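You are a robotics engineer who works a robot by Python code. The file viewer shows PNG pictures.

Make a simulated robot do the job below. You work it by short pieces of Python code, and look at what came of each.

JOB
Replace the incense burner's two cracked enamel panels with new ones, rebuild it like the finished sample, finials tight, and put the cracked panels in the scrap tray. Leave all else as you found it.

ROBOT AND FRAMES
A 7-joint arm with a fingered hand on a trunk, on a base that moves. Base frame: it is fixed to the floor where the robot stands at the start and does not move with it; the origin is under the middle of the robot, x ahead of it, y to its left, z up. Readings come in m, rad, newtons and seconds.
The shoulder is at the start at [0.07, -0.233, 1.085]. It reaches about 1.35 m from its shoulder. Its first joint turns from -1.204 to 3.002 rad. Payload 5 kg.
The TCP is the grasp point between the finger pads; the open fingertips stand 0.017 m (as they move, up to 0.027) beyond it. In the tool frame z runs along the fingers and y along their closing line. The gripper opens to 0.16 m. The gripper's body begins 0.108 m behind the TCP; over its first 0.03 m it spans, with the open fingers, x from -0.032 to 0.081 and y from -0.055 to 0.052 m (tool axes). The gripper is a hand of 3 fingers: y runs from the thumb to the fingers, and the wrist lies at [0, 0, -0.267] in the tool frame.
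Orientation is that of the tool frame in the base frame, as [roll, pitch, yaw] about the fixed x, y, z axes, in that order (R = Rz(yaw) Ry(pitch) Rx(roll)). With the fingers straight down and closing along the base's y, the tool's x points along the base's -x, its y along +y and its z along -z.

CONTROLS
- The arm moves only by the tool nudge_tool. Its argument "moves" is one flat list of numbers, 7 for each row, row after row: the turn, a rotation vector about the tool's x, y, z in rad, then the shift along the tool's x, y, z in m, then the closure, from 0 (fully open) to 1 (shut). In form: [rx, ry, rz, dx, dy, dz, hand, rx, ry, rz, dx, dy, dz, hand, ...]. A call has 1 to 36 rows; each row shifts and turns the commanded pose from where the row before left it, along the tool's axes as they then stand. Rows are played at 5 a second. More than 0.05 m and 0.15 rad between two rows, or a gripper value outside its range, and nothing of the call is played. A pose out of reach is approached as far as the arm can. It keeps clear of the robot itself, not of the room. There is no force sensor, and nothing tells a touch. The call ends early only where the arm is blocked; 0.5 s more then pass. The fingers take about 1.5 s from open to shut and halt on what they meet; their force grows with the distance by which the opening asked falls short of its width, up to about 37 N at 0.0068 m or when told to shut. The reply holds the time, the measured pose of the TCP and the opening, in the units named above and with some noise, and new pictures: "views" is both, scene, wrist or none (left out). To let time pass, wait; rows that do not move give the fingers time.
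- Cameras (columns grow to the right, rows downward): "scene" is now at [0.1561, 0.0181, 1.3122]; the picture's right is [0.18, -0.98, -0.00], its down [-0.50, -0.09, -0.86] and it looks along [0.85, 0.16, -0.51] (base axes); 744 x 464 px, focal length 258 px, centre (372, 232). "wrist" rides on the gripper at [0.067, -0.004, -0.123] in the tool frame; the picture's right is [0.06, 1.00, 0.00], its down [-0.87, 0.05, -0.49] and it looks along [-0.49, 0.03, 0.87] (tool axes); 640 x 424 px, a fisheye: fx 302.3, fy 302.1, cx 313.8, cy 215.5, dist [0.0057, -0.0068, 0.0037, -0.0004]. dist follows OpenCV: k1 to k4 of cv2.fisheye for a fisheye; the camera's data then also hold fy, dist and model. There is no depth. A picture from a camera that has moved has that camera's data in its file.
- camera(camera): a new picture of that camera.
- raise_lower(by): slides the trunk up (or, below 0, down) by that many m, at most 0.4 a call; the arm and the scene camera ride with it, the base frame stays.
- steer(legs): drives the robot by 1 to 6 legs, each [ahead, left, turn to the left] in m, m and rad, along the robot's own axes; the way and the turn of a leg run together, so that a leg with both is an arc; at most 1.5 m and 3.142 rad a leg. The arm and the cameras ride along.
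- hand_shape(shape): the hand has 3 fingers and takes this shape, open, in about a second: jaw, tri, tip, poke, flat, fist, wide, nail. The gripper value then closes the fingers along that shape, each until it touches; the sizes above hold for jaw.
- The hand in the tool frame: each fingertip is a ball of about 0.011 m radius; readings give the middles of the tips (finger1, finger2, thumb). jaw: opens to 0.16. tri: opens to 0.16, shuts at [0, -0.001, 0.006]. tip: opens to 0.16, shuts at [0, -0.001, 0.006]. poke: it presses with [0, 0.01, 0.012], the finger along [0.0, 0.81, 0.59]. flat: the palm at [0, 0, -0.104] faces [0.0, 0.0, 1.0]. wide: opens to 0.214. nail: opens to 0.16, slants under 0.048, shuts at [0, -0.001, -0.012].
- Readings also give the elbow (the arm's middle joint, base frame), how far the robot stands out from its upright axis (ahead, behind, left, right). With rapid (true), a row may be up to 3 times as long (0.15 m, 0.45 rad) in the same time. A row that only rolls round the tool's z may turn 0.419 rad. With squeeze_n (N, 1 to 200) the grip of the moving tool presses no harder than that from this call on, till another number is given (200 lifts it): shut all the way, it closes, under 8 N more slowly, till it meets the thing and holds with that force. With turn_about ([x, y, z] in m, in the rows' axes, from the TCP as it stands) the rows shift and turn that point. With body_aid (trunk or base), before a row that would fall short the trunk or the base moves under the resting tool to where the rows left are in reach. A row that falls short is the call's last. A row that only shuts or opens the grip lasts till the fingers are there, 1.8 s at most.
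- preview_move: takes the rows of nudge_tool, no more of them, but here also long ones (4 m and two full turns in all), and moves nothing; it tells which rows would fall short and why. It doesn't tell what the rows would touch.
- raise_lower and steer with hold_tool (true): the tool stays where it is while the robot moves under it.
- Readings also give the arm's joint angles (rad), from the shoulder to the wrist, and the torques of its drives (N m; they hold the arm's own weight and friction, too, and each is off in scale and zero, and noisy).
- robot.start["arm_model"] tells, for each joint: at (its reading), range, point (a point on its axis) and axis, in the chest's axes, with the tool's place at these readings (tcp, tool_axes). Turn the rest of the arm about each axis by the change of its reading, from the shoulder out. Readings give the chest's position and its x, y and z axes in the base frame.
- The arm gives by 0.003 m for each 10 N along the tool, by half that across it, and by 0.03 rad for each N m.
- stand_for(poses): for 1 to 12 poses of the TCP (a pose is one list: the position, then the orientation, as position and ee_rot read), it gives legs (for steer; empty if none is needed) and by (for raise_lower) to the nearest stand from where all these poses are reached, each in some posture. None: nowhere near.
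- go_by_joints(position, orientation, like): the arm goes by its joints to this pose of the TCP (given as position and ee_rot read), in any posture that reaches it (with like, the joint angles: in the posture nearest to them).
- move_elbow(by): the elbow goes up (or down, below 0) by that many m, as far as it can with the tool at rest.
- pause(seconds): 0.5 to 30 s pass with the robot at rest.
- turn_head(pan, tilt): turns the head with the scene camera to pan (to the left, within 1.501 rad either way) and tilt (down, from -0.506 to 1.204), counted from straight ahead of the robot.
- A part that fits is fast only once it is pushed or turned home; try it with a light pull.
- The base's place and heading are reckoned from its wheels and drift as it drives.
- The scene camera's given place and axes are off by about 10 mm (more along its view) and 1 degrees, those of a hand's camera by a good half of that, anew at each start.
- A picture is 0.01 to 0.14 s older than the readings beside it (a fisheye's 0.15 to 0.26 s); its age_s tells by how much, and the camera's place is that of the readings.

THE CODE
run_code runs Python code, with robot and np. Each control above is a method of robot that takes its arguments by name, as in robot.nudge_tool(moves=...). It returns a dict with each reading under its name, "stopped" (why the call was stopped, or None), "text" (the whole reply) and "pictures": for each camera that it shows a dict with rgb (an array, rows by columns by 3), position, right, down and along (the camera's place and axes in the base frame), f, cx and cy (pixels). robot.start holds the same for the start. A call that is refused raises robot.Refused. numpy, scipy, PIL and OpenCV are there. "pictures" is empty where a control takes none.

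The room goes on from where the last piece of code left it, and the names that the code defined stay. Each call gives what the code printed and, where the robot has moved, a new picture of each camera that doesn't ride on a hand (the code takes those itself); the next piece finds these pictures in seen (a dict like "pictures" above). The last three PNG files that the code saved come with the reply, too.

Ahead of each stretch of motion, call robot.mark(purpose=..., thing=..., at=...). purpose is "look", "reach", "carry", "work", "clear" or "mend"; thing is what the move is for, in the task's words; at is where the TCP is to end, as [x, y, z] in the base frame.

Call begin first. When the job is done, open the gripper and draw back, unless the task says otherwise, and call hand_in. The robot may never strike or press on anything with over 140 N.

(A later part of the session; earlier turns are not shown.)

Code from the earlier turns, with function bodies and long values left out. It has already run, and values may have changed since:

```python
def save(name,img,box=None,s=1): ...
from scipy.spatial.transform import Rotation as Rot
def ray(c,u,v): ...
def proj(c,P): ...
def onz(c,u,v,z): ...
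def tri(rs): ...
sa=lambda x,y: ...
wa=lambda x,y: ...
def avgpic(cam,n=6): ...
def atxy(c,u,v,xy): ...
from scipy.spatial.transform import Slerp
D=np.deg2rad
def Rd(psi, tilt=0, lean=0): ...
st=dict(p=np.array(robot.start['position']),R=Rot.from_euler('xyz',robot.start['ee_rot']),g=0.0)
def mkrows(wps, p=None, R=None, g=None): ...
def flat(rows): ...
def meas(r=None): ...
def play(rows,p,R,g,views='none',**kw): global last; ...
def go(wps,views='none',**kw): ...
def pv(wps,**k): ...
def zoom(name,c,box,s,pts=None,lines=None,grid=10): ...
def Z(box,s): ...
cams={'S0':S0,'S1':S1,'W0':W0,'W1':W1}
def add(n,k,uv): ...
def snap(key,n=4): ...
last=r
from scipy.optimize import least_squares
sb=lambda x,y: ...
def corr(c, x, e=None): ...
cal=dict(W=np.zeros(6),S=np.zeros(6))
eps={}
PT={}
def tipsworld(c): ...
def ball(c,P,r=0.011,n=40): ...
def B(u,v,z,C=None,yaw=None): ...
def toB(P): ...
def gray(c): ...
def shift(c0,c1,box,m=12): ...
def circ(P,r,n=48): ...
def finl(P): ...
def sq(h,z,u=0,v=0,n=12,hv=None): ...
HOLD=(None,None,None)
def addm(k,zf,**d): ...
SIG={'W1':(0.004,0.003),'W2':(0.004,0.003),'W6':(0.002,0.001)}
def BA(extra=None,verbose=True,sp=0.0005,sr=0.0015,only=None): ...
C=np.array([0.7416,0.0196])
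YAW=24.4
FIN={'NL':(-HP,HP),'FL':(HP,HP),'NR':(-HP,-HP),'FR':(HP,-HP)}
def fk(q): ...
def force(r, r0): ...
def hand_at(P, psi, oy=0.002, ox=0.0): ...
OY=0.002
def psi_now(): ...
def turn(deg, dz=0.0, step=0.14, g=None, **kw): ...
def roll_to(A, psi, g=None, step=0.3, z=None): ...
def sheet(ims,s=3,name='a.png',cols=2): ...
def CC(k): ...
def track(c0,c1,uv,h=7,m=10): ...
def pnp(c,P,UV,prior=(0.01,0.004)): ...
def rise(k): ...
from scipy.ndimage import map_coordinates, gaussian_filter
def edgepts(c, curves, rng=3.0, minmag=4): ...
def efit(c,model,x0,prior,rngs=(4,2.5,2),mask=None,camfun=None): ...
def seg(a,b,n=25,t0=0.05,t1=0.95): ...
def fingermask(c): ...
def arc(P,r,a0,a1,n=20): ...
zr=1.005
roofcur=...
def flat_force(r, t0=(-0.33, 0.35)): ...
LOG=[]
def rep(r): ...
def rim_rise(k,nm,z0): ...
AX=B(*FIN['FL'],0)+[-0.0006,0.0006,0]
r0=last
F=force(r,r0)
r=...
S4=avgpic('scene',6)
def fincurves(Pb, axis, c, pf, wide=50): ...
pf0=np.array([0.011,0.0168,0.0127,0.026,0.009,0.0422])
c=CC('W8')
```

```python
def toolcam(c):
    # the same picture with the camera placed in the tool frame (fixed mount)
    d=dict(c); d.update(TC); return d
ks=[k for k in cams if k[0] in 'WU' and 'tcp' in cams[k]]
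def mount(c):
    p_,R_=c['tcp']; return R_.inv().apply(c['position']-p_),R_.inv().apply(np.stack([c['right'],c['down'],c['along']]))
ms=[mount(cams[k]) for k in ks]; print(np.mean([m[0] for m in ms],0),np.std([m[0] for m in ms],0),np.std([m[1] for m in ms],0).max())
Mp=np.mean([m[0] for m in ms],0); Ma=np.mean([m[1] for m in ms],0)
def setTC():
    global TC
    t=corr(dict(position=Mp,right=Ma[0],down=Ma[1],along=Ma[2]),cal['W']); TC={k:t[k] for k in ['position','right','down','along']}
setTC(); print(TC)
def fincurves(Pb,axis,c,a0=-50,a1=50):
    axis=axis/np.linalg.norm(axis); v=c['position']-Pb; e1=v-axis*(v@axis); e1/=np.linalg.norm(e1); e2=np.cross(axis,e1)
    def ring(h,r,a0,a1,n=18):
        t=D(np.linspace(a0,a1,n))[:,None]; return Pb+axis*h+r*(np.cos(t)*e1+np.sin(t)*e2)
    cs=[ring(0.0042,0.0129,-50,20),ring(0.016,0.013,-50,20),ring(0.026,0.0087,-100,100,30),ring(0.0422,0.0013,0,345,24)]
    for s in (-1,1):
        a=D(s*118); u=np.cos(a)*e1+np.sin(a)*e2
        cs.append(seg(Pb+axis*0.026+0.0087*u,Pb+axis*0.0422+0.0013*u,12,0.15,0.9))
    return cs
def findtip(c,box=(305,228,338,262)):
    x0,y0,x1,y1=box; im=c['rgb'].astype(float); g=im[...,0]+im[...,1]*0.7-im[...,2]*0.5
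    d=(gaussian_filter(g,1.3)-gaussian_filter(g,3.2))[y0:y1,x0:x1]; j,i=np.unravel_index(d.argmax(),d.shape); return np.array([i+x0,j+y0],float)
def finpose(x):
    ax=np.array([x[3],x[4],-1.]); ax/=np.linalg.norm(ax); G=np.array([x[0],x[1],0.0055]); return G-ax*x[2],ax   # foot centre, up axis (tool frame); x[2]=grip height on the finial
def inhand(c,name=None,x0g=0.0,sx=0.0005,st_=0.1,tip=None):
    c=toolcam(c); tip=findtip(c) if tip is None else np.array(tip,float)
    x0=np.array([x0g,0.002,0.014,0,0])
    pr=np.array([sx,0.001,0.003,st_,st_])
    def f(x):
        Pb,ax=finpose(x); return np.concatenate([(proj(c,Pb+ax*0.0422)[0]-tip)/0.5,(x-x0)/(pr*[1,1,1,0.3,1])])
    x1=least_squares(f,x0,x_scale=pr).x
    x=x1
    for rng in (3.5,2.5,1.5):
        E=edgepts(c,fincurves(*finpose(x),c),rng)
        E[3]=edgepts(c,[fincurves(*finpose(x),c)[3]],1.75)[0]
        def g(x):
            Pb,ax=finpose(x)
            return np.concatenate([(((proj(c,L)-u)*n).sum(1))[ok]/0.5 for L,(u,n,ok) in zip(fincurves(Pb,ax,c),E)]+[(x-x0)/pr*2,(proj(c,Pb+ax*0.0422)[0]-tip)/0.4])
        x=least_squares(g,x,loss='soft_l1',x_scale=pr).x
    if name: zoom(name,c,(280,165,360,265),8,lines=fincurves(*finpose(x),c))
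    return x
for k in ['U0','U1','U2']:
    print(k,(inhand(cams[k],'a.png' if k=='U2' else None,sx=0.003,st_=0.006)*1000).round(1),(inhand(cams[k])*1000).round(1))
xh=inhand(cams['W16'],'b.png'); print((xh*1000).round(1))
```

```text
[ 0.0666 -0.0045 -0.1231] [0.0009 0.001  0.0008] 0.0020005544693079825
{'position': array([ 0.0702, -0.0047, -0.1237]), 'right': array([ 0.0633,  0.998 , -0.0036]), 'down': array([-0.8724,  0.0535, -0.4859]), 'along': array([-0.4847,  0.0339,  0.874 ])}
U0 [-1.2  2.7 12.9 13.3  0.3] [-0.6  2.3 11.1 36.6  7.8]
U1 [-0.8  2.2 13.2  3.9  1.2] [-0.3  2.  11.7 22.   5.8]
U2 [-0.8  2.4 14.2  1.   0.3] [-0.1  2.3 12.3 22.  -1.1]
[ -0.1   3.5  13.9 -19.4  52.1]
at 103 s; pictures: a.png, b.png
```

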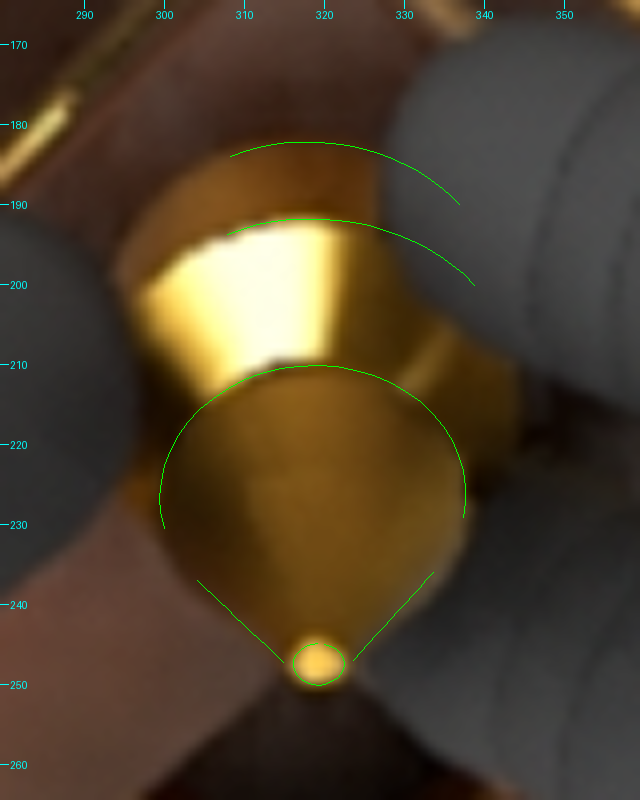

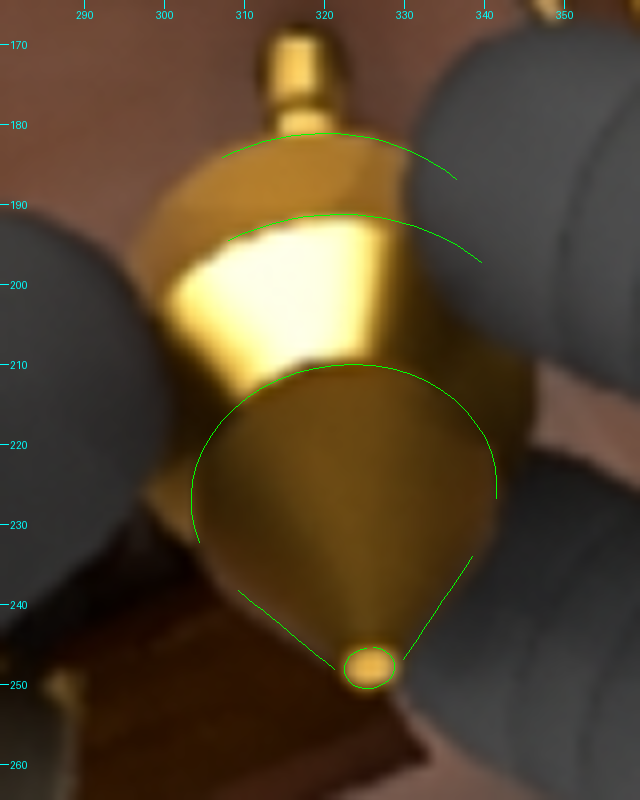

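```python
def fincurves(Pb,axis,c):
    axis=axis/np.linalg.norm(axis); v=c['position']-Pb; e1=v-axis*(v@axis); e1/=np.linalg.norm(e1); e2=np.cross(axis,e1)
    def ring(h,r,a0,a1,n=18):
        t=D(np.linspace(a0,a1,n))[:,None]; return Pb+axis*h+r*(np.cos(t)*e1+np.sin(t)*e2)
    cs=[ring(0.0042,0.0129,-12,55),ring(0.016,0.013,-12,55),ring(0.026,0.0087,-100,100,30),ring(0.0422,0.0013,0,345,24)]
    for s in (-1,1):
        a=D(s*125); u=np.cos(a)*e1+np.sin(a)*e2
        cs.append(seg(Pb+axis*0.026+0.0087*u,Pb+axis*0.0422+0.0013*u,12,0.15,0.9))
    return cs
for k in ['U0','U1','U2']: print(k,(inhand(cams[k],sx=0.003,st_=0.006)*1000).round(1),(inhand(cams[k],x0g=-0.0009)*1000).round(1))
xh=inhand(cams['W16'],x0g=-0.0009); print((xh*1000).round(1))
def seatpose(P,psi,xh):
    # tool pose that stands the held finial upright with its foot centre at P
    Pb,ax=finpose(xh); R0=Rd(psi); w=R0.apply(ax); k=np.cross(w,[0,0,1.]); Q=Rot.from_rotvec(k/max(np.linalg.norm(k),1e-9)*np.arcsin(np.linalg.norm(k)))*R0
    return np.array(P)-Q.apply(Pb),Q
PEG={4:PT['peg4'].copy(),3:PT['peg3'].copy(),2:PT['peg2'].copy(),1:PT['peg1'].copy()}
def swing(pts,psi1,g=None,step=0.045,da=0.3,Qend=None):
    # flowing path through pts while the heading goes evenly to psi1 (unwrapped); returns one waypoint a row
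    from scipy.interpolate import splprep,splev
    pts=np.array([st['p']]+[np.array(q,float) for q in pts]); 
    for _ in range(3):
        new=[pts[0]]
        for i in range(len(pts)-1):
            if i>0: new.append(0.75*pts[i]+0.25*pts[i+1])
            if i<len(pts)-2: new.append(0.25*pts[i]+0.75*pts[i+1])
        pts=np.array(new+[pts[-1]])
    s=np.concatenate([[0],np.cumsum(np.linalg.norm(np.diff(pts,axis=0),axis=1))]); d=psi1-st['psi']
    n=int(np.ceil(max(s[-1]/step,abs(D(d))/da)*1.3))+1; t=np.linspace(0,1,n+1)[1:]; e=0.4*t+0.6*(3*t**2-2*t**3)
    T0=st['R']*Rd(st['psi']).inv(); T1=(Qend*Rd(psi1).inv()) if Qend is not None else Rot.identity(); sl=Slerp([0,1],Rot.concatenate([T0,T1]))
    wps=[(np.array([np.interp(q*s[-1],s,pts[:,j]) for j in range(3)]),sl(q)*Rd(st['psi']+d*q),None if g is None else st['g']+(g-st['g'])*min(1,q*1.3),0.14,0.44) for q in np.clip(e,0,1)]
    st['psi']=psi1; return wps
print(st['psi'],PEG)
PSIP=116
Pp,Qp=seatpose(PEG[4]+[0,0,0.04],PSIP,xh)
robot.mark(purpose='carry',thing="far-left finial",at=list(Pp-[0,0,0.05]))
wps=swing([B(0.0,0.11,1.085),Pp+[0.02,0.02,0.10],Pp],PSIP,Qend=Qp,step=0.04,da=0.25)
r=go(wps+[HOLD,HOLD],rapid=True)
c=snap('W17'); save('w.png',c['rgb'],None,2); zoom('a.png',CC('W17'),(270,130,370,270),7,pts=[PEG[4]])
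print((inhand(c,x0g=-0.0009)*1000).round(1))
```

```text
U0 [-1.4  2.7 13.5  6.9  0.5] [-1.   2.6 12.2 24.8  2.5]
U1 [-1.   2.3 13.7  0.6  0.7] [-0.8  2.2 13.2  8.4  4.5]
U2 [-0.8  2.4 14.3  0.2  1.2] [-0.8  2.3 14.2  2.   4.4]
[ -0.8   3.6  15.4 -31.4  55.9]
264 {4: array([0.5578, 0.0735, 0.8659]), 3: array([0.5051, 0.0457, 0.8665]), 2: array([0.4519, 0.0172, 0.8648]), 1: array([ 0.3992, -0.0097,  0.8656])}
t 106.8  B [-0.1407  0.1252  0.9272] err [-0.   1.1  0.7] rot [ 6. -1. -2.] w 0.0168 q7 -0.18 Fxy [ 0.8 -0.4] tq [46.03, -13.37, -0.17]
[ -0.5   3.5  14.5 -21.1  60.3]
at 107 s; pictures: scene, w.png, a.png
```

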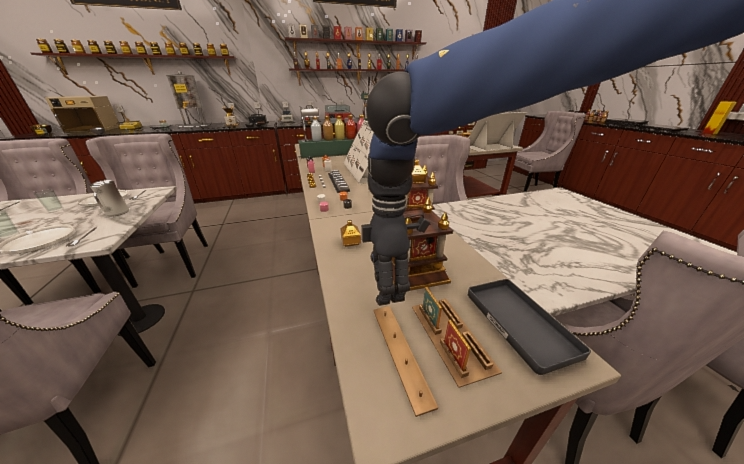

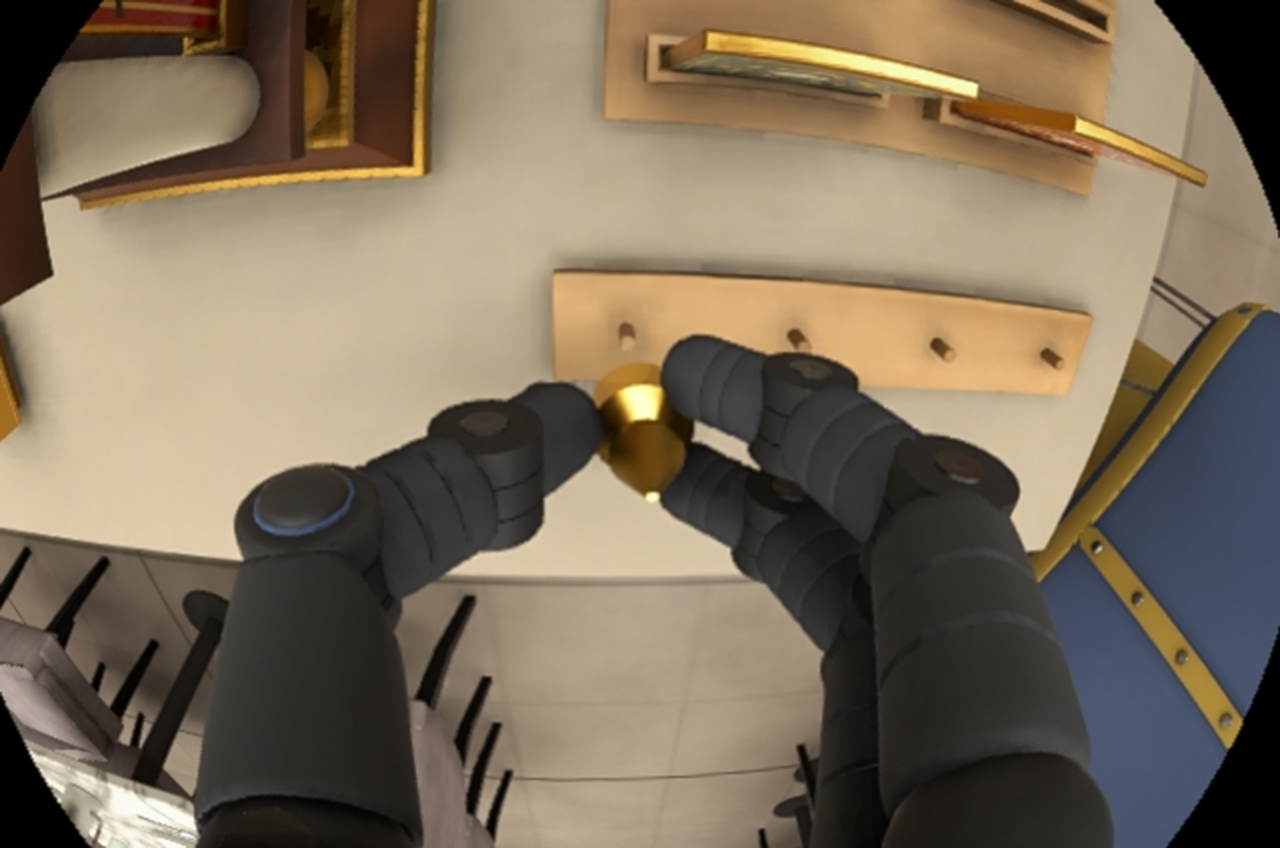

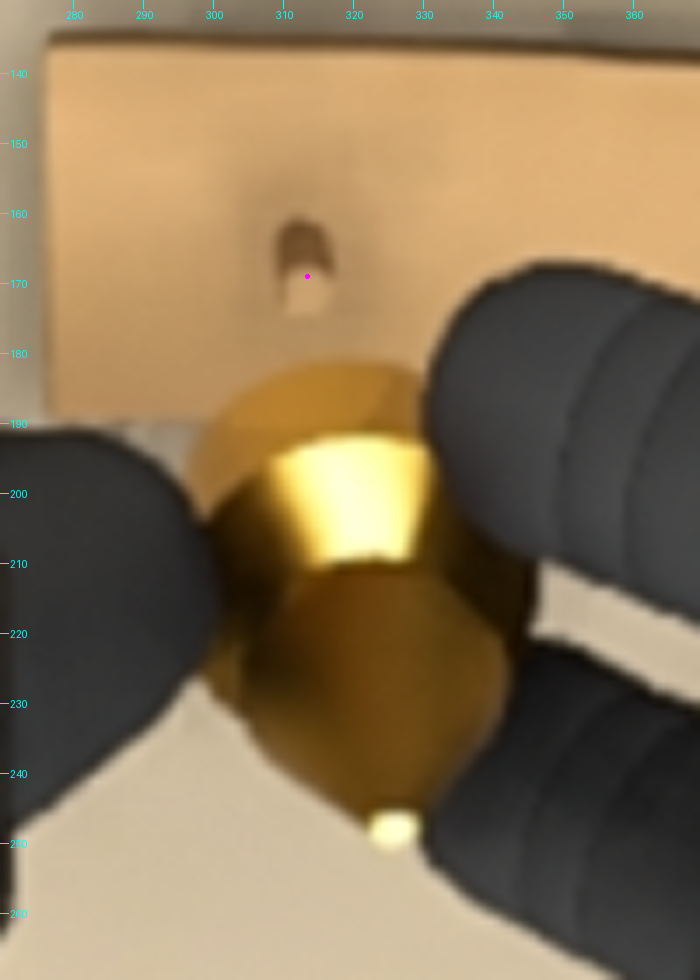

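```python
zoom('a.png',cams['W17'],(265,120,560,205),5); zoom('b.png',cams['W17'],(290,0,615,110),4); zoom('c.png',cams['W17'],(10,0,230,160),5)
```

```text
at 107 s; pictures: a.png, b.png, c.png
```

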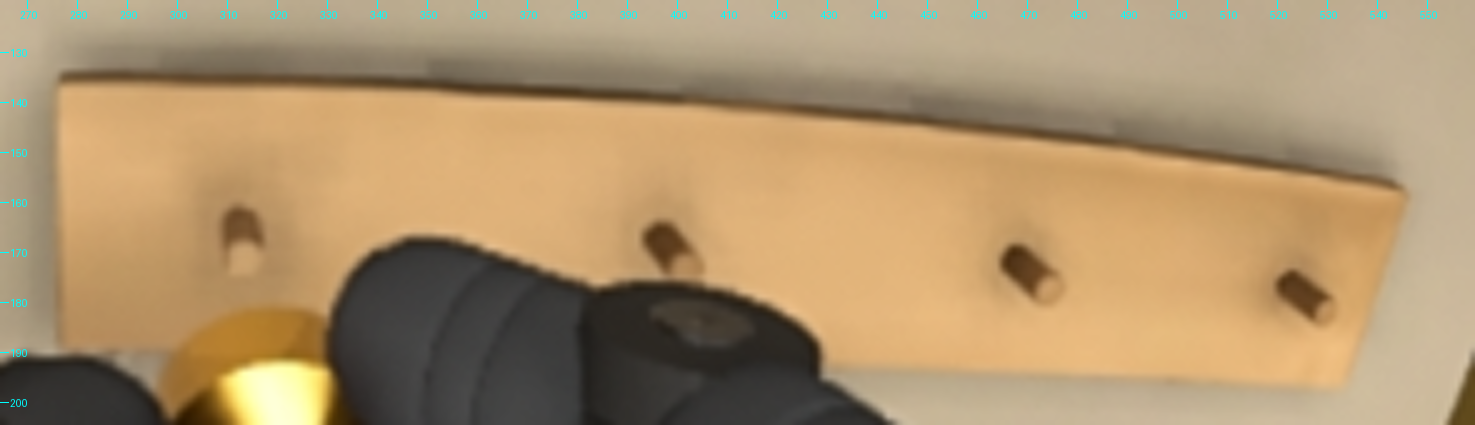

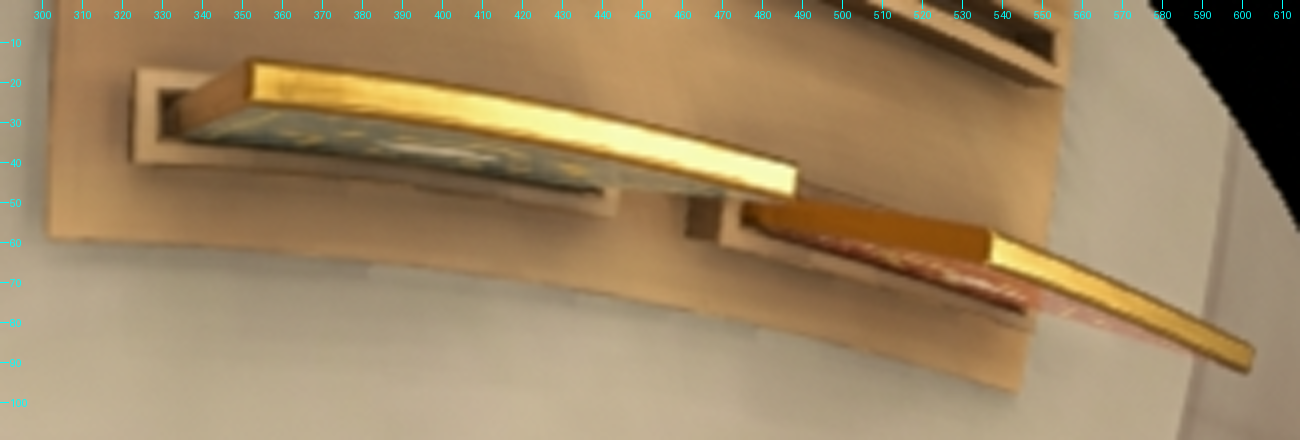

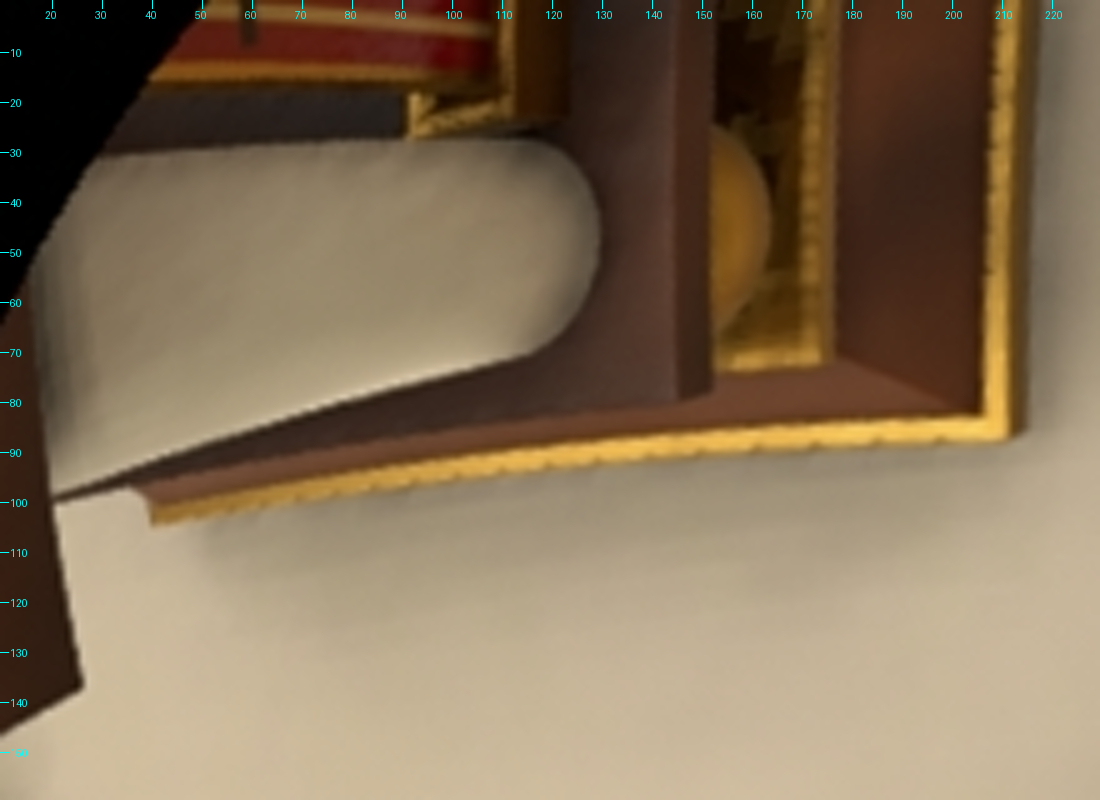

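```python
addm('W17',Z((265,120),5),brdFR=(58,83),brdFL=(59,350),brdNR=(1408,193),brdNL=(1345,387),peg4=(244,258),peg3=(686,266),peg2=(1048,287),peg1=(1324,310))
addm('W17',Z((290,0),4),rackFL=(49,237),rackNL=(1019,393),tealF=(251,82),tealN=(797,182),redF=(990,247),redN=(1253,360))
SIG['W17']=(0.002,0.0007)
BA(only=['peg','brd','teal','red','tip','roof']); setTC(); print(TC)
c=CC('W17'); print(toB(onz(c,*Z((10,0),5)(1008,440),0.8595)))
# how do the readings and the camera's given place scatter about the commanded pose?
for k in ['W8','W9','W12','W13','W14','W15','W16','W17']:
    print(k,((mount(cams[k])[0]-Mp)*1000).round(1))
```

```text
W [ 0.0055  0.0032  0.0004  0.0002 -0.0031 -0.0031] sd [0.0018 0.0015 0.0019 0.0005 0.0022 0.0036]
S [ 0.0164 -0.0094  0.0023 -0.0052  0.0077 -0.0023] cost 61.818387308109905
S0 [-0.3 -0.1  0.4  0.1  0.  -0. ]
S1 [ 0.4 -0.1 -0.3 -0.1 -0.   0. ]
W0 [ 0.  -0.   0.1  0.1  0.1  0. ]
W1 [-4.2  4.1  0.5  0.2  1.4 -0.3]
W17 [ 1.1 -0.3  3.4  0.2 -0.3 -0.5]
W2 [ 8.1  0.6 -2.5  0.2  3.2  1.7]
W3 [-0.3  0.9 -0.8  0.   0.   0.2]
W6 [-0.6  0.2  0.5 -0.   0.2 -1.7]
W8 [-0.1 -0.6 -0.8 -0.2 -0.1  0.3]
tipNL [0.6805 0.0426 1.0477] [-0.0462  0.0462] [0.4 0.4 4.2] [('W1', 0.1), ('S1', 0.3), ('W3', 0.1), ('W6', 0.1)]
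tipFL [0.764  0.0804 1.0477] [0.0455 0.0461] [0.4 0.5 4.2] [('W1', 0.5), ('S1', 0.5), ('W8', 0.3), ('W3', 0.4)]
tipNR [ 0.7184 -0.0409  1.0479] [-0.0461 -0.0456] [0.5 0.5 4.2] [('W1', 0.2), ('S1', 0.3), ('W2', 0.1), ('W8', 0.2), ('W3', 0.1), ('W6', 0.1)]
tipFR [ 0.8023 -0.0029  1.0472] [ 0.046  -0.0456] [0.6 0.5 4.2] [('W1', 0.3), ('S1', 0.5), ('W2', 0.2), ('W8', 0.3), ('W3', 0.2)]
roofNL [0.6569 0.0518 1.0051] [-0.0638  0.0643] [0.4 0.4 4.2] [('W1', 1.2), ('S1', 0.1), ('W2', 0.2), ('W8', 1.2), ('W3', 0.2), ('W6', 0.4)]
roofFL [0.7722 0.1044 1.0058] [0.0628 0.0646] [0.6 0.6 4.3] [('W1', 0.3), ('S1', 0.2), ('W8', 0.2)]
roofNR [ 0.7094 -0.0642  1.0066] [-0.0639 -0.063 ] [0.6 0.6 4.4] [('W2', 0.3), ('S1', 0.5), ('W3', 0.2), ('W6', 0.3)]
roofFR [ 0.8251 -0.012   1.0056] [ 0.063  -0.0633] [0.7 0.7 4.3] [('W2', 0.0), ('W8', 0.0)]
brdFL [0.5705 0.1023 0.8553] [-0.1216  0.146 ] [0.6 0.5 4.3] [('W2', 0.4), ('W1', 0.1), ('W0', 0.8), ('S0', 0.1), ('W8', 0.3), ('W3', 0.2), ('W6', 0.2), ('W17', 0.7)]
brdFR [0.5887 0.0678 0.8552] [-0.1193  0.1071] [0.5 0.5 4.3] [('W2', 0.4), ('W1', 0.3), ('W0', 1.5), ('S0', 0.5), ('W8', 0.5), ('W3', 0.1), ('W6', 0.5), ('W17', 0.4)]
peg4 [0.5576 0.0737 0.8668] [-0.1452  0.1253] [0.6 0.5 4.3] [('W2', 0.2), ('W1', 0.2), ('W0', 0.7), ('W8', 0.3), ('W3', 0.2), ('W6', 0.3), ('W17', 0.3)]
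brdNL [ 0.3685 -0.0032  0.8569] [-0.3492  0.1334] [0.9 0.9 4.3] [('W1', 0.3), ('W0', 0.6), ('S0', 0.4), ('W8', 0.4), ('W17', 0.2)]
brdNR [ 0.3863 -0.0378  0.8563] [-0.3472  0.0945] [0.9 0.9 4.3] [('W1', 0.4), ('W0', 0.1), ('S0', 0.7), ('W8', 0.6), ('W17', 0.2)]
peg3 [0.5044 0.0456 0.8666] [-0.2053  0.1217] [0.8 0.6 4.3] [('W1', 0.2), ('W8', 0.3), ('W17', 0.1)]
peg2 [0.4516 0.018  0.8666] [-0.2648  0.1183] [0.8 0.7 4.3] [('W1', 0.6), ('W0', 0.3), ('W8', 0.2), ('W17', 0.2)]
peg1 [ 0.3988 -0.0093  0.8671] [-0.3241  0.1153] [0.9 0.8 4.3] [('W1', 0.7), ('W0', 0.3), ('W8', 0.5), ('W17', 0.2)]
redN [ 0.452  -0.0827  0.9242] [-0.306   0.0264] [0.9 0.8 4.2] [('W1', 0.3), ('W0', 1.3), ('S0', 0.7), ('W8', 0.4), ('W17', 0.1)]
redF [ 0.5078 -0.054   0.9237] [-0.2433  0.0296] [0.7 0.7 4.2] [('W1', 0.5), ('W0', 0.3), ('S0', 1.1), ('W8', 0.1), ('W17', 0.4)]
tealN [ 0.5364 -0.039   0.9247] [-0.2111  0.0314] [0.7 0.7 4.3] [('W8', 0.2), ('W0', 0.3), ('W17', 0.1)]
tealF [ 0.5914 -0.0105  0.9214] [-0.1492  0.0347] [0.6 0.6 4.5] [('W8', 0.2), ('W17', 0.1)]
{'position': array([ 0.0708, -0.0046, -0.1243]), 'right': array([ 0.0634,  0.998 , -0.0027]), 'down': array([-0.8719,  0.054 , -0.4867]), 'along': array([-0.4856,  0.0332,  0.8736])}
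[-0.0771  0.0748  0.8595]
W8 [ 1.  -1.4  0.2]
W9 [-1.  -0.1  0.9]
W12 [-1.2 -0.7 -0.6]
W13 [-0.4  0.4 -0.8]
W14 [ 0.1  0.  -0.7]
W15 [-1.7  0.4 -0.8]
W16 [-0.4 -0.2  1.1]
W17 [0.5 0.9 0.1]
at 107 s; pictures: none, as the robot has not moved
```

```python
def toolpose(c):
    Mw=np.stack([c['right'],c['down'],c['along']],1); Mt=np.stack([TC['right'],TC['down'],TC['along']],1)
    R_=Rot.from_matrix(Mw@Mt.T); return c['position']-R_.apply(TC['position']),R_
PEG={i:PT['peg%d'%i].copy() for i in (1,2,3,4)}
for i in PEG: PEG[i][2]=0.8667
ZB=0.8557
bc={n:np.array([*PT[n][:2],ZB]) for n in ['brdFL','brdFR','brdNL','brdNR']}
brdcur=[seg(bc['brdFL'],bc['brdFR'],14,.1,.9),seg(bc['brdFL'],bc['brdNL'],60),seg(bc['brdFR'],bc['brdNR'],60),seg(bc['brdNL'],bc['brdNR'],14,.1,.9)]
def heldmask(c,box=(290,175,352,258)):
    m=fingermask(c); return lambda u: m(u)&~((u[:,0]>box[0])&(u[:,0]<box[2])&(u[:,1]>box[1])&(u[:,1]<box[3]))&(u[:,0]>3)&(u[:,0]<636)&(u[:,1]>3)&(u[:,1]<420)
def refine(k,curves,mask=None,pr=(0.002,0.0008),rngs=(3,2)):
    c=corr(cams[k],cal['W'])
    e,sd,res=efit(c,lambda x:curves,np.zeros(6),[pr[0]]*3+[pr[1]]*3,mask=mask or heldmask(c),camfun=lambda x:corr(c,np.zeros(6),x),rngs=rngs)
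    eps[k]=e; return CC(k),e,res
xh=inhand(cams['W17'],x0g=-0.0005); xh=(xh+inhand(cams['W16'],x0g=-0.0005))/2; print((xh*1000).round(1))
pt,Rt=toolpose(CC('W17')); print('true-cmd',((pt-st['p'])*1000).round(1),((Rt*st['R'].inv()).as_rotvec()*1000).round(1))
OFF=pt-st['p']
Pp,Qp=seatpose(PEG[4]+[0,0,0.004],PSIP,xh)
r=go([(Pp-OFF+[0,0,0.008],Qp,None,0.014),(Pp-OFF,Qp,None,0.005),HOLD])
snap('W18'); c,e,res=refine('W18',brdcur); print((e*1000).round(1),res)
pt,Rt=toolpose(c); foot=pt+Rt.apply(finpose(xh)[0]); print('foot-peg mm',((foot-PEG[4])*1000).round(1))
zoom('a.png',c,(250,110,600,270),4,lines=brdcur,pts=list(PEG.values()))
```

```text
[ -0.3   3.6  14.5 -26.8  59. ]
true-cmd [-0.7  0.1  0.2] [7.2 1.3 0.2]
t 108.2  B [-0.1421  0.1257  0.8911] err [-1.7  0.4  0.9] rot [ 3. -0. -0.] w 0.0168 q7 -0.168 Fxy [ 0.6 -0.2] tq [46.67, -12.35, 0.0]
[-0.3 -0.3 -0.5  0.3 -0.3 -0.6] 0.11198730836737023
foot-peg mm [-1.3  1.1  4.3]
at 108 s; pictures: scene, a.png
```

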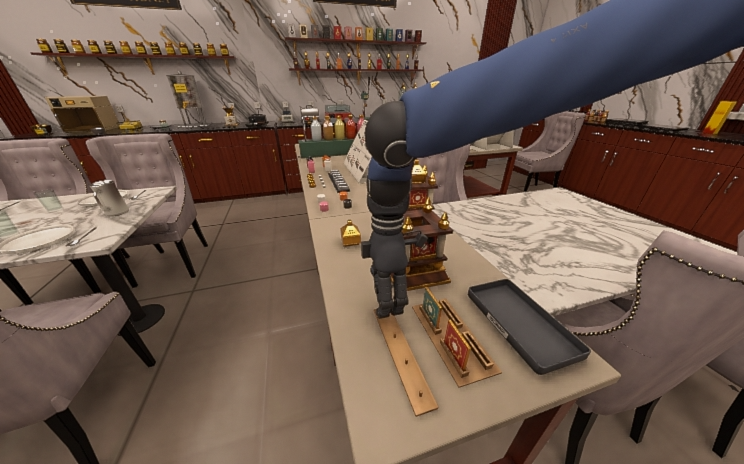

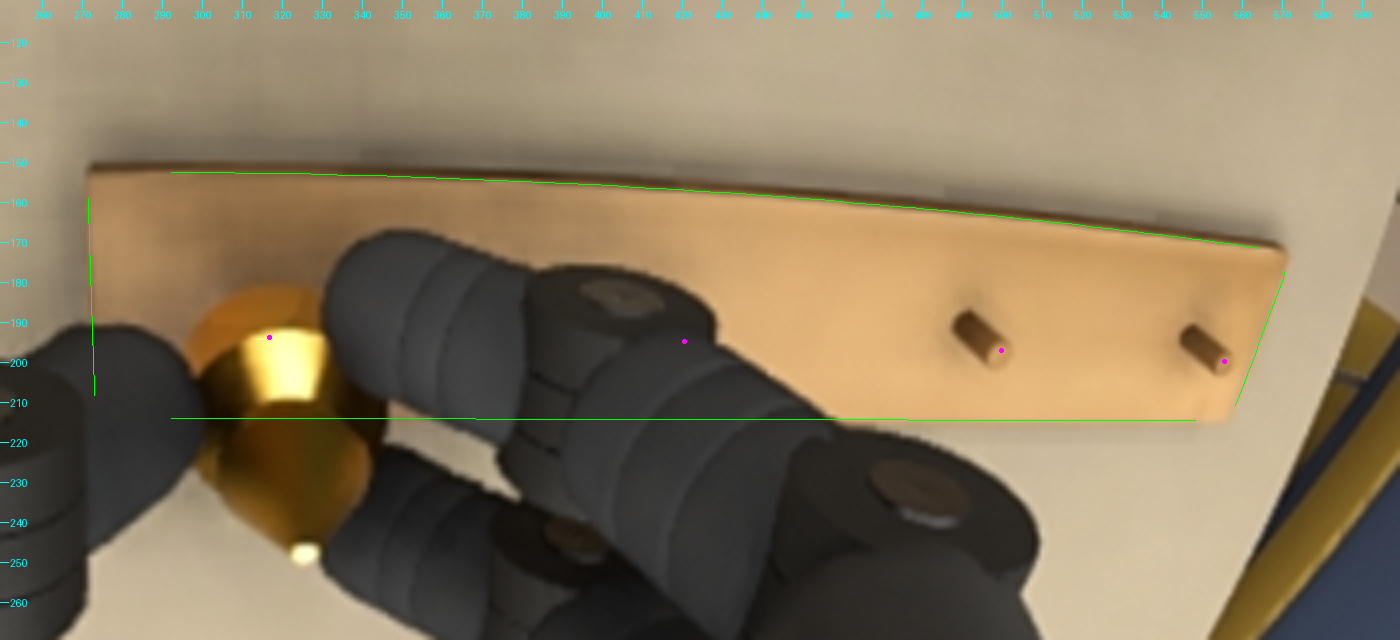

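```python
r0=last
d=PEG[4]-foot
r=go([(st['p']+[d[0],d[1],-0.002],None,None),(st['p']+[d[0],d[1],-0.009],None,None,0.0035)]); F=force(r,r0); print(F.round(1))
c=snap('tmp',2); print(findtip(c))
if F[2]<4:
    r=go([(st['p']+[0,0,-0.006],None,None,0.003)]); F=force(r,r0); print(F.round(1))
snap('W19'); c,e,res=refine('W19',brdcur); x2=inhand(cams['W19'],x0g=-0.0005); print((x2*1000).round(1))
pt,Rt=toolpose(c); foot=pt+Rt.apply(finpose(x2)[0]); print('foot-peg mm',((foot-PEG[4])*1000).round(1))
zoom('a.png',c,(250,130,420,280),6)
```

```text
t 109.2  B [-0.1413  0.1246  0.8828] err [-1.8  0.8  1.6] rot [ 2.  1. -0.] w 0.0168 q7 -0.169 Fxy [ 0.2 -0.1] tq [46.82, -11.91, 0.09]
[-0.   0.2 -0.2]
[326. 248.]
t 109.9  B [-0.1419  0.1249  0.8754] err [-2.5  0.8  0.2] rot [ 3. -0. -0.] w 0.0171 q7 -0.168 Fxy [1. 0.] tq [44.04, -9.9, -0.14]
[1.2 0.2 6.4]
[ -0.4   3.6  14.1 -19.   63.5]
foot-peg mm [-0.2 -0.1 -9.8]
at 110 s; pictures: scene, a.png
```

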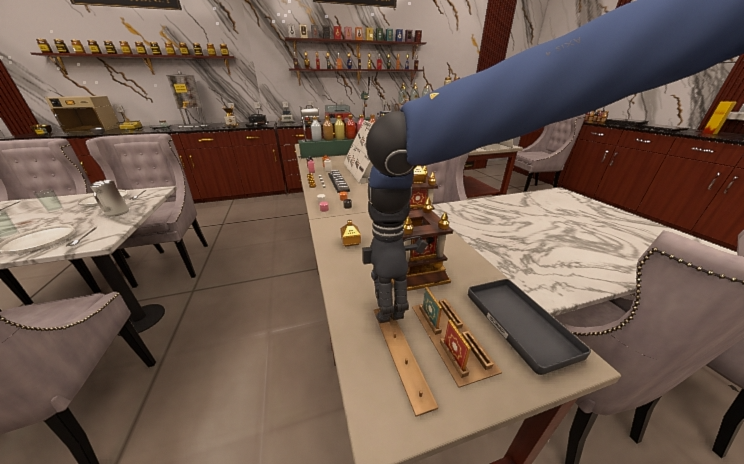

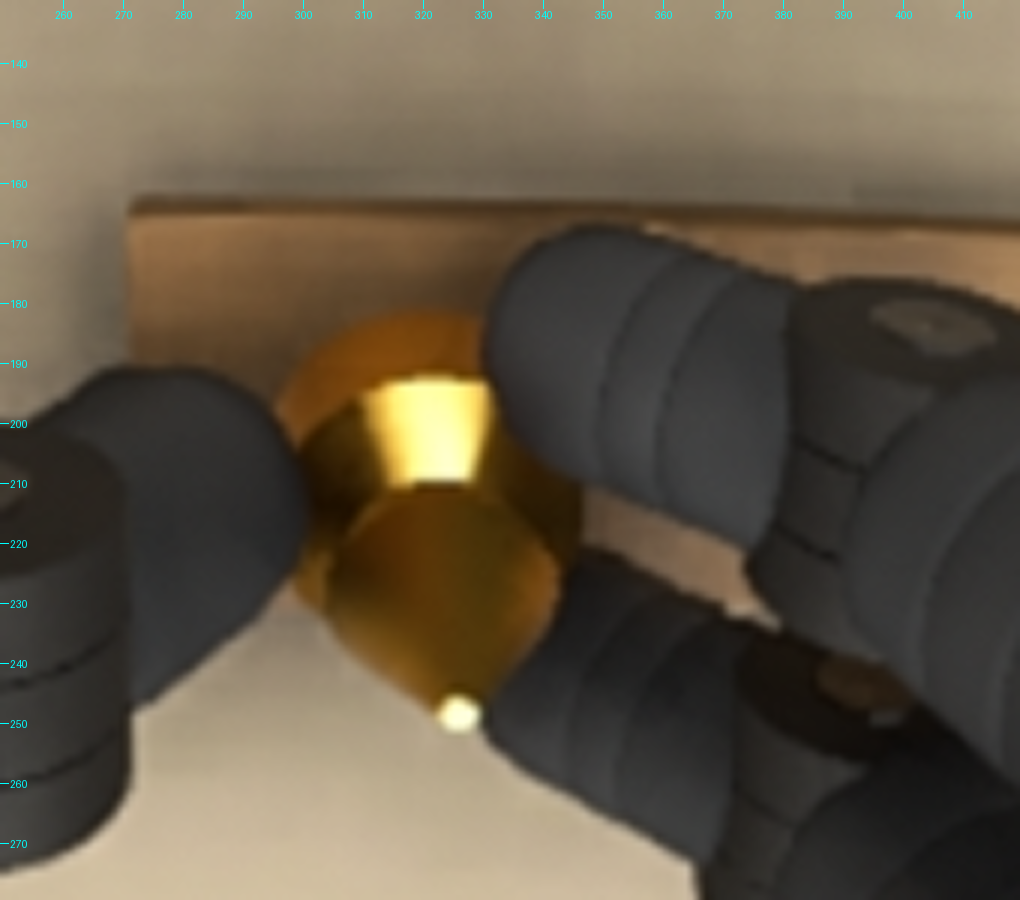

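```python
GO=0.80; PS0=-65; STROKE=300
def clear_peg():
    r=go([(None,None,GO)])
def to_finial(nm,via,z=1.075,psi=PS0,g=0.76):
    T=hand_at(B(*FIN[nm],z),psi)
    return go(swing(via+[T+[0,0,0.012],T],psi,g=g,step=0.045,da=0.3)+[HOLD,HOLD],rapid=True)
def roofedges(z=1.005,h=0.0633,hh=0.0235):
    cs=[(-1,-1),(1,-1),(1,1),(-1,1),(-1,-1)]
    return [seg(B(a[0]*h,a[1]*h,z),B(b[0]*h,b[1]*h,z),30) for a,b in zip(cs,cs[1:])]+[seg(B(a[0]*hh,a[1]*hh,z),B(b[0]*hh,b[1]*hh,z),14,.1,.9) for a,b in zip(cs,cs[1:])]
robot.mark(purpose='clear',thing="far-left finial",at=list(st['p']+[0,0,0.05]))
clear_peg()
robot.mark(purpose='reach',thing="near-left finial",at=list(B(*FIN['NL'],1.026)))
p0=st['p'].copy()
go([(p0+[0,0,0.045],None,0.78,0.023)])
r=to_finial('NL',[p0+[-0.01,0.01,0.17],B(-0.10,0.09,1.10)])
snap('W20'); save('w.png',cams['W20']['rgb'],None,2)
L=sum([finl(B(*FIN[k],1.0055)) for k in ['NL','NR','FR']],[])+roofedges(1.0055)
zoom('a.png',CC('W20'),(220,90,520,330),4,lines=L)
```

```text
t 111.1  B [-0.1413  0.1236  0.8757] err [-1.4 -0.1  0.5] rot [ 3. -0. -0.] w 0.0314 q7 -0.168 Fxy [0.6 0.1] tq [47.42, -11.37, -0.03]
t 112.0  B [-0.1412  0.1225  0.9203] err [-0.9 -1.1  0.1] rot [ 5. -0. -1.] w 0.0346 q7 -0.183 Fxy [0.6 0.3] tq [45.01, -12.75, -0.19]
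t 115.5  B [-0.0493  0.0477  1.0746] err [-2.2  1.2 -0.4] rot [ 5. -2. -2.] w 0.0378 q7 2.623 Fxy [-0.5 -0.7] tq [45.08, -17.38, -0.11]
at 115 s; pictures: scene, w.png, a.png
```

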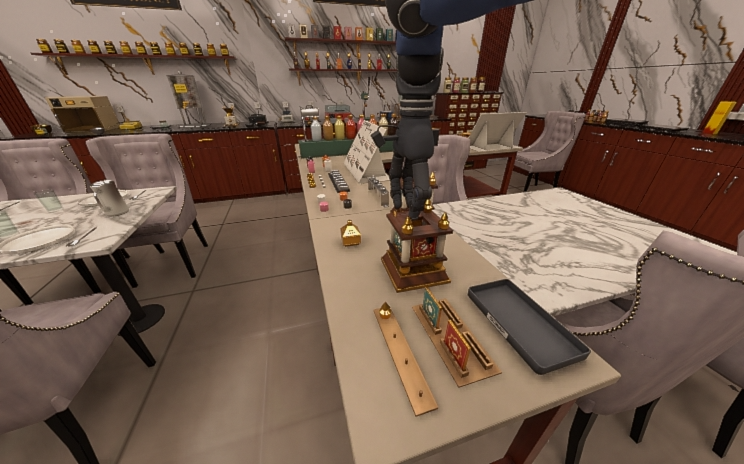

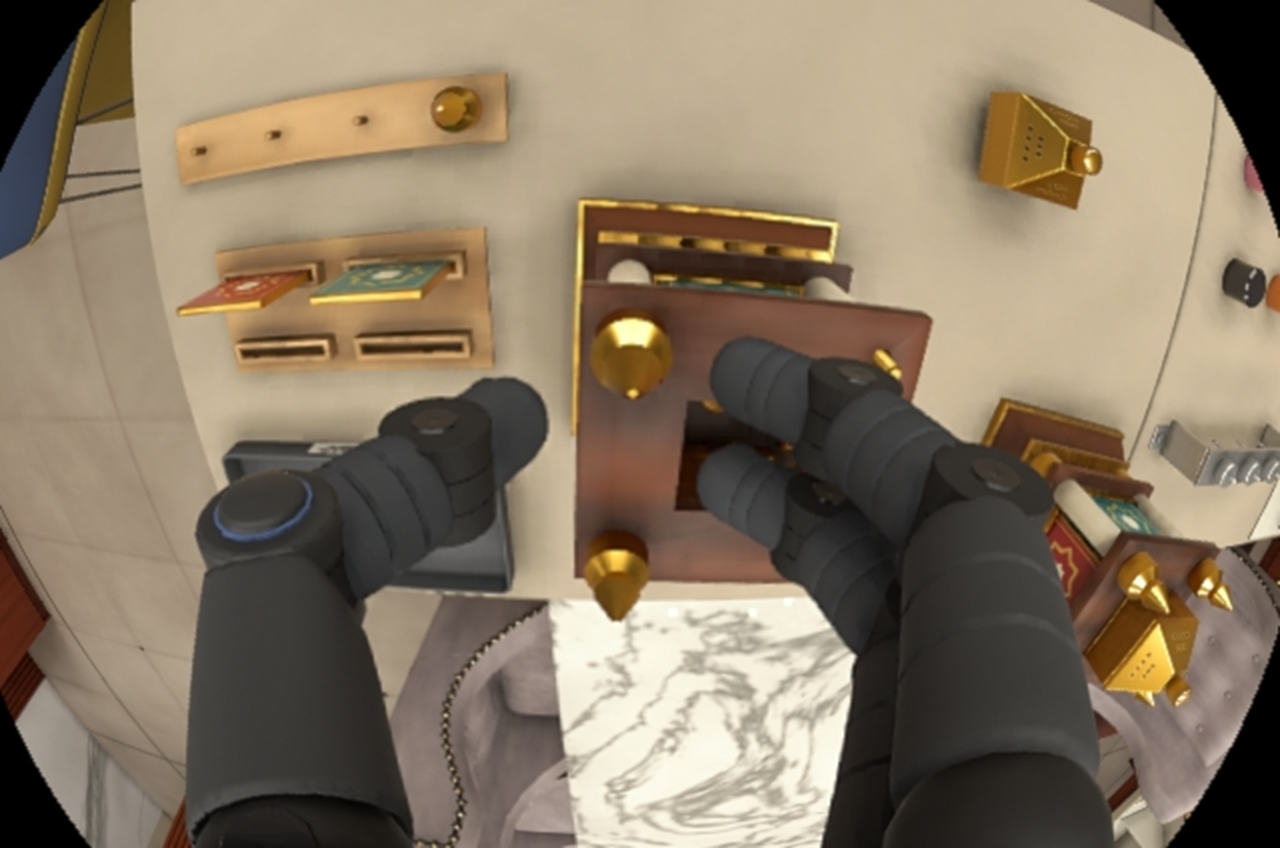

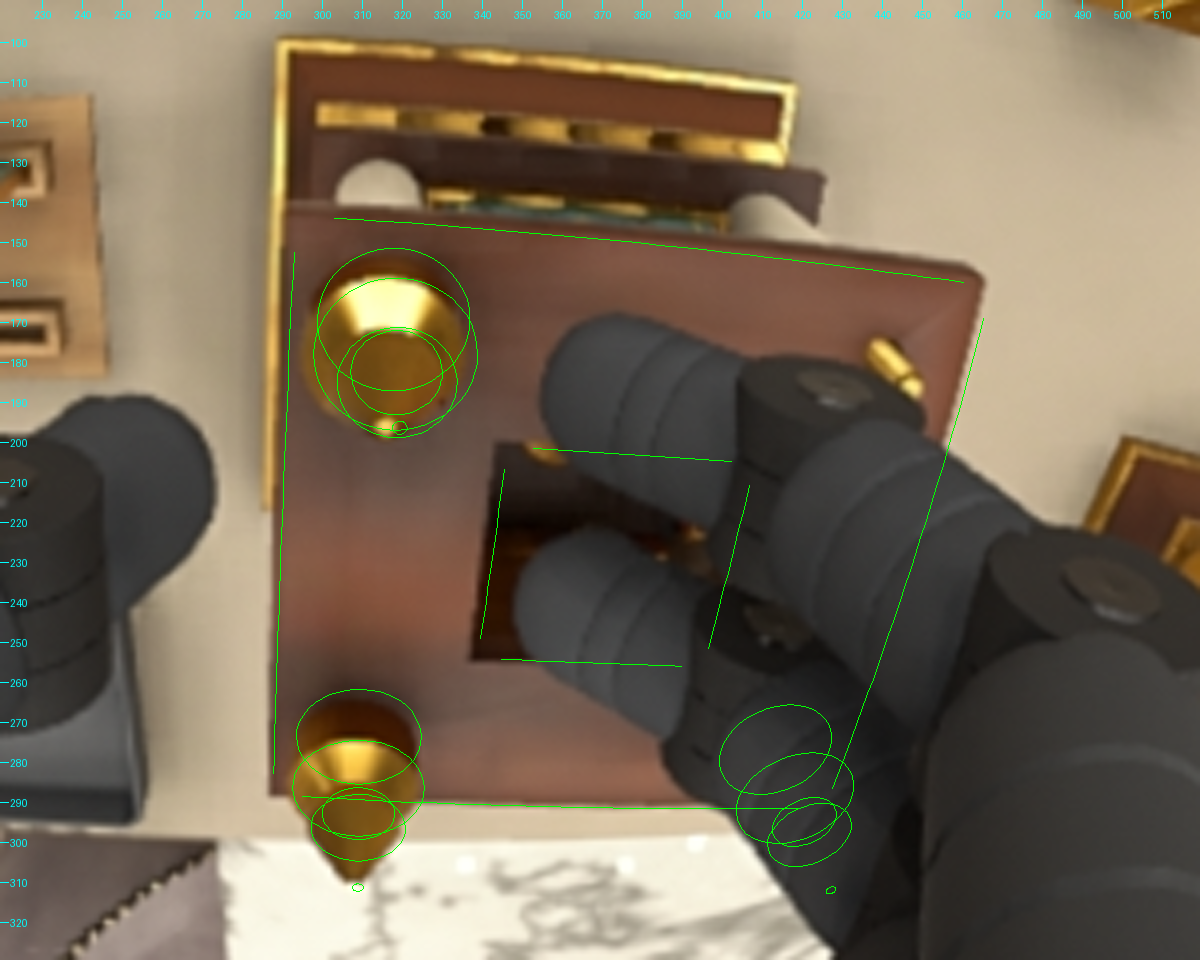

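```python
def moved(curves,x):
    R_=Rot.from_euler('z',x[2]); c0=np.array([*C,0]); return [R_.apply(L-c0)+c0+[x[0],x[1],0] for L in curves]
def basecur(h=0.0753,z=0.8597):
    cs=[(-1,-1),(1,-1),(1,1),(-1,1),(-1,-1)]
    return [seg(B(a[0]*h,a[1]*h,z),B(b[0]*h,b[1]*h,z),30) for a,b in zip(cs,cs[1:])]
def fit_burner(k,curves,mask=None,rngs=(4,2.5,1.5)):
    c=CC(k); x,sd,res=efit(c,lambda x:moved(curves,x),[0,0,0],[0.003,0.003,0.02],mask=mask or fingermask(c),rngs=rngs)
    print(k,'burner shift mm/mrad',(x*1000).round(1),'res',round(res,2)); return x
def apply_shift(x,f=1.0):
    global C,YAW
    C=C+f*np.array(x[:2]); YAW=YAW+f*np.degrees(x[2])
re_=roofedges(1.0055); cur=[re_[0],re_[1],re_[3],re_[4],re_[6],re_[7]]
for k in ['W15','W16']:
    eps.pop(k,None); fit_burner(k,[re_[0],re_[1],re_[4],re_[5],re_[6]],mask=heldmask(cams[k]))
x=fit_burner('W20',cur)
c,e,res=refine('W20',brdcur,mask=fingermask(cams['W20'])); print((e*1000).round(1),res)
x=fit_burner('W20',cur)
pt,Rt=toolpose(c); print('true-cmd',((pt-st['p'])*1000).round(1))
```

```text
W15 burner shift mm/mrad [-0.3 -1.7  3.1] res 0.26
W16 burner shift mm/mrad [ 1.3 -0.2 -8.5] res 0.27
W20 burner shift mm/mrad [-1.7 -0.5  7.1] res 0.22
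[ 1.9 -0.7 -4.1 -0.4  0.1  0. ] 0.1746289938713548
W20 burner shift mm/mrad [-2.1 -0.5  3.3] res 0.22
true-cmd [-2.3  0.2 -0.2]
at 115 s; pictures: none, as the robot has not moved
```

```python
def turnw(deg,dz,step,p=None,R=None):
    p=st['p'] if p is None else p; R=st['R'] if R is None else R
    n=max(2,int(np.ceil(abs(D(deg))/step))+1); o=np.array([0,OY,0]); A=p+R.apply(o); wps=[]
    w=np.ones(n); w[0]=w[-1]=0.5; f=np.cumsum(w)/w.sum()
    for q in f:
        Q=Rot.from_euler('z',D(deg)*q)*R; wps.append((A+[0,0,dz*q]-Q.apply(o),Q,None,0.14,0.44))
    return wps
def stroke(deg,dz,sq,step=0.27):
    r=go([(None,None,1.0)]+turnw(deg,dz,step),rapid=True,squeeze_n=sq); st['psi']+=deg; return r
def rewind(A,psi):
    return go([(None,None,GO)]+roll_to(A,psi,step=0.40),rapid=True)
def unscrew(nm,AX,n0=0,n1=4,z0=1.026):
    robot.mark(purpose='work',thing=NAME[nm]+' (unscrew)',at=list(AX+[0,0,1.03]))
    ims=[]
    for i in range(n0,n1):
        if i>0: rewind(AX+[0,0,z0+0.001*i],PS0)
        r=stroke(STROKE,0.0013 if i<3 else 0.002,16)
        ims.append(snap('U%d'%i,2)['rgb'][130:300,220:420])
        F=flat_force(r)
        if np.linalg.norm(F)>12 or r['gripper_width']<0.004 or r['stopped']: print('check'); break
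    sheet(ims); return r
NAME=dict(NL='near-left finial',FL='far-left finial',NR='near-right finial',FR='far-right finial')
AX=B(*FIN['NL'],0)+[0.0,-0.0004,0]
T=hand_at(AX+[0,0,1.026],PS0)
go([(T+[0,0,0.012],Rd(PS0),GO,0.019),(T,None,GO,0.006)])
r=unscrew('NL',AX,0,2)
```

```text
t 116.6  B [-0.0488  0.0474  1.0247] err [-1.6  1.5 -1.3] rot [ 5. -2. -0.] w 0.0326 q7 2.672 Fxy [-0.1 -0.6] tq [48.0, -16.0, -0.01]
t 122.1  B [-0.0492  0.0478  1.0258] err [-2.3 -0.3 -1.5] rot [4. 4. 4.] w 0.016 q7 -2.447 Fxy [-1.4  0.3] tq [45.94, -20.97, -0.06]
t 126.4  B [-0.0492  0.0462  1.0268] err [-1.5  0.2 -0.2] rot [ 3.  1. -4.] w 0.0325 q7 2.625 Fxy [0.  0.4] tq [48.23, -13.74, -0.13]
t 132.3  B [-0.0494  0.0483  1.0293] err [-2.7  0.1  1. ] rot [-0.  3.  7.] w 0.0158 q7 -2.464 Fxy [1.4 1.2] tq [45.24, -18.9, 0.12]
at 132 s; pictures: scene, a.png
```

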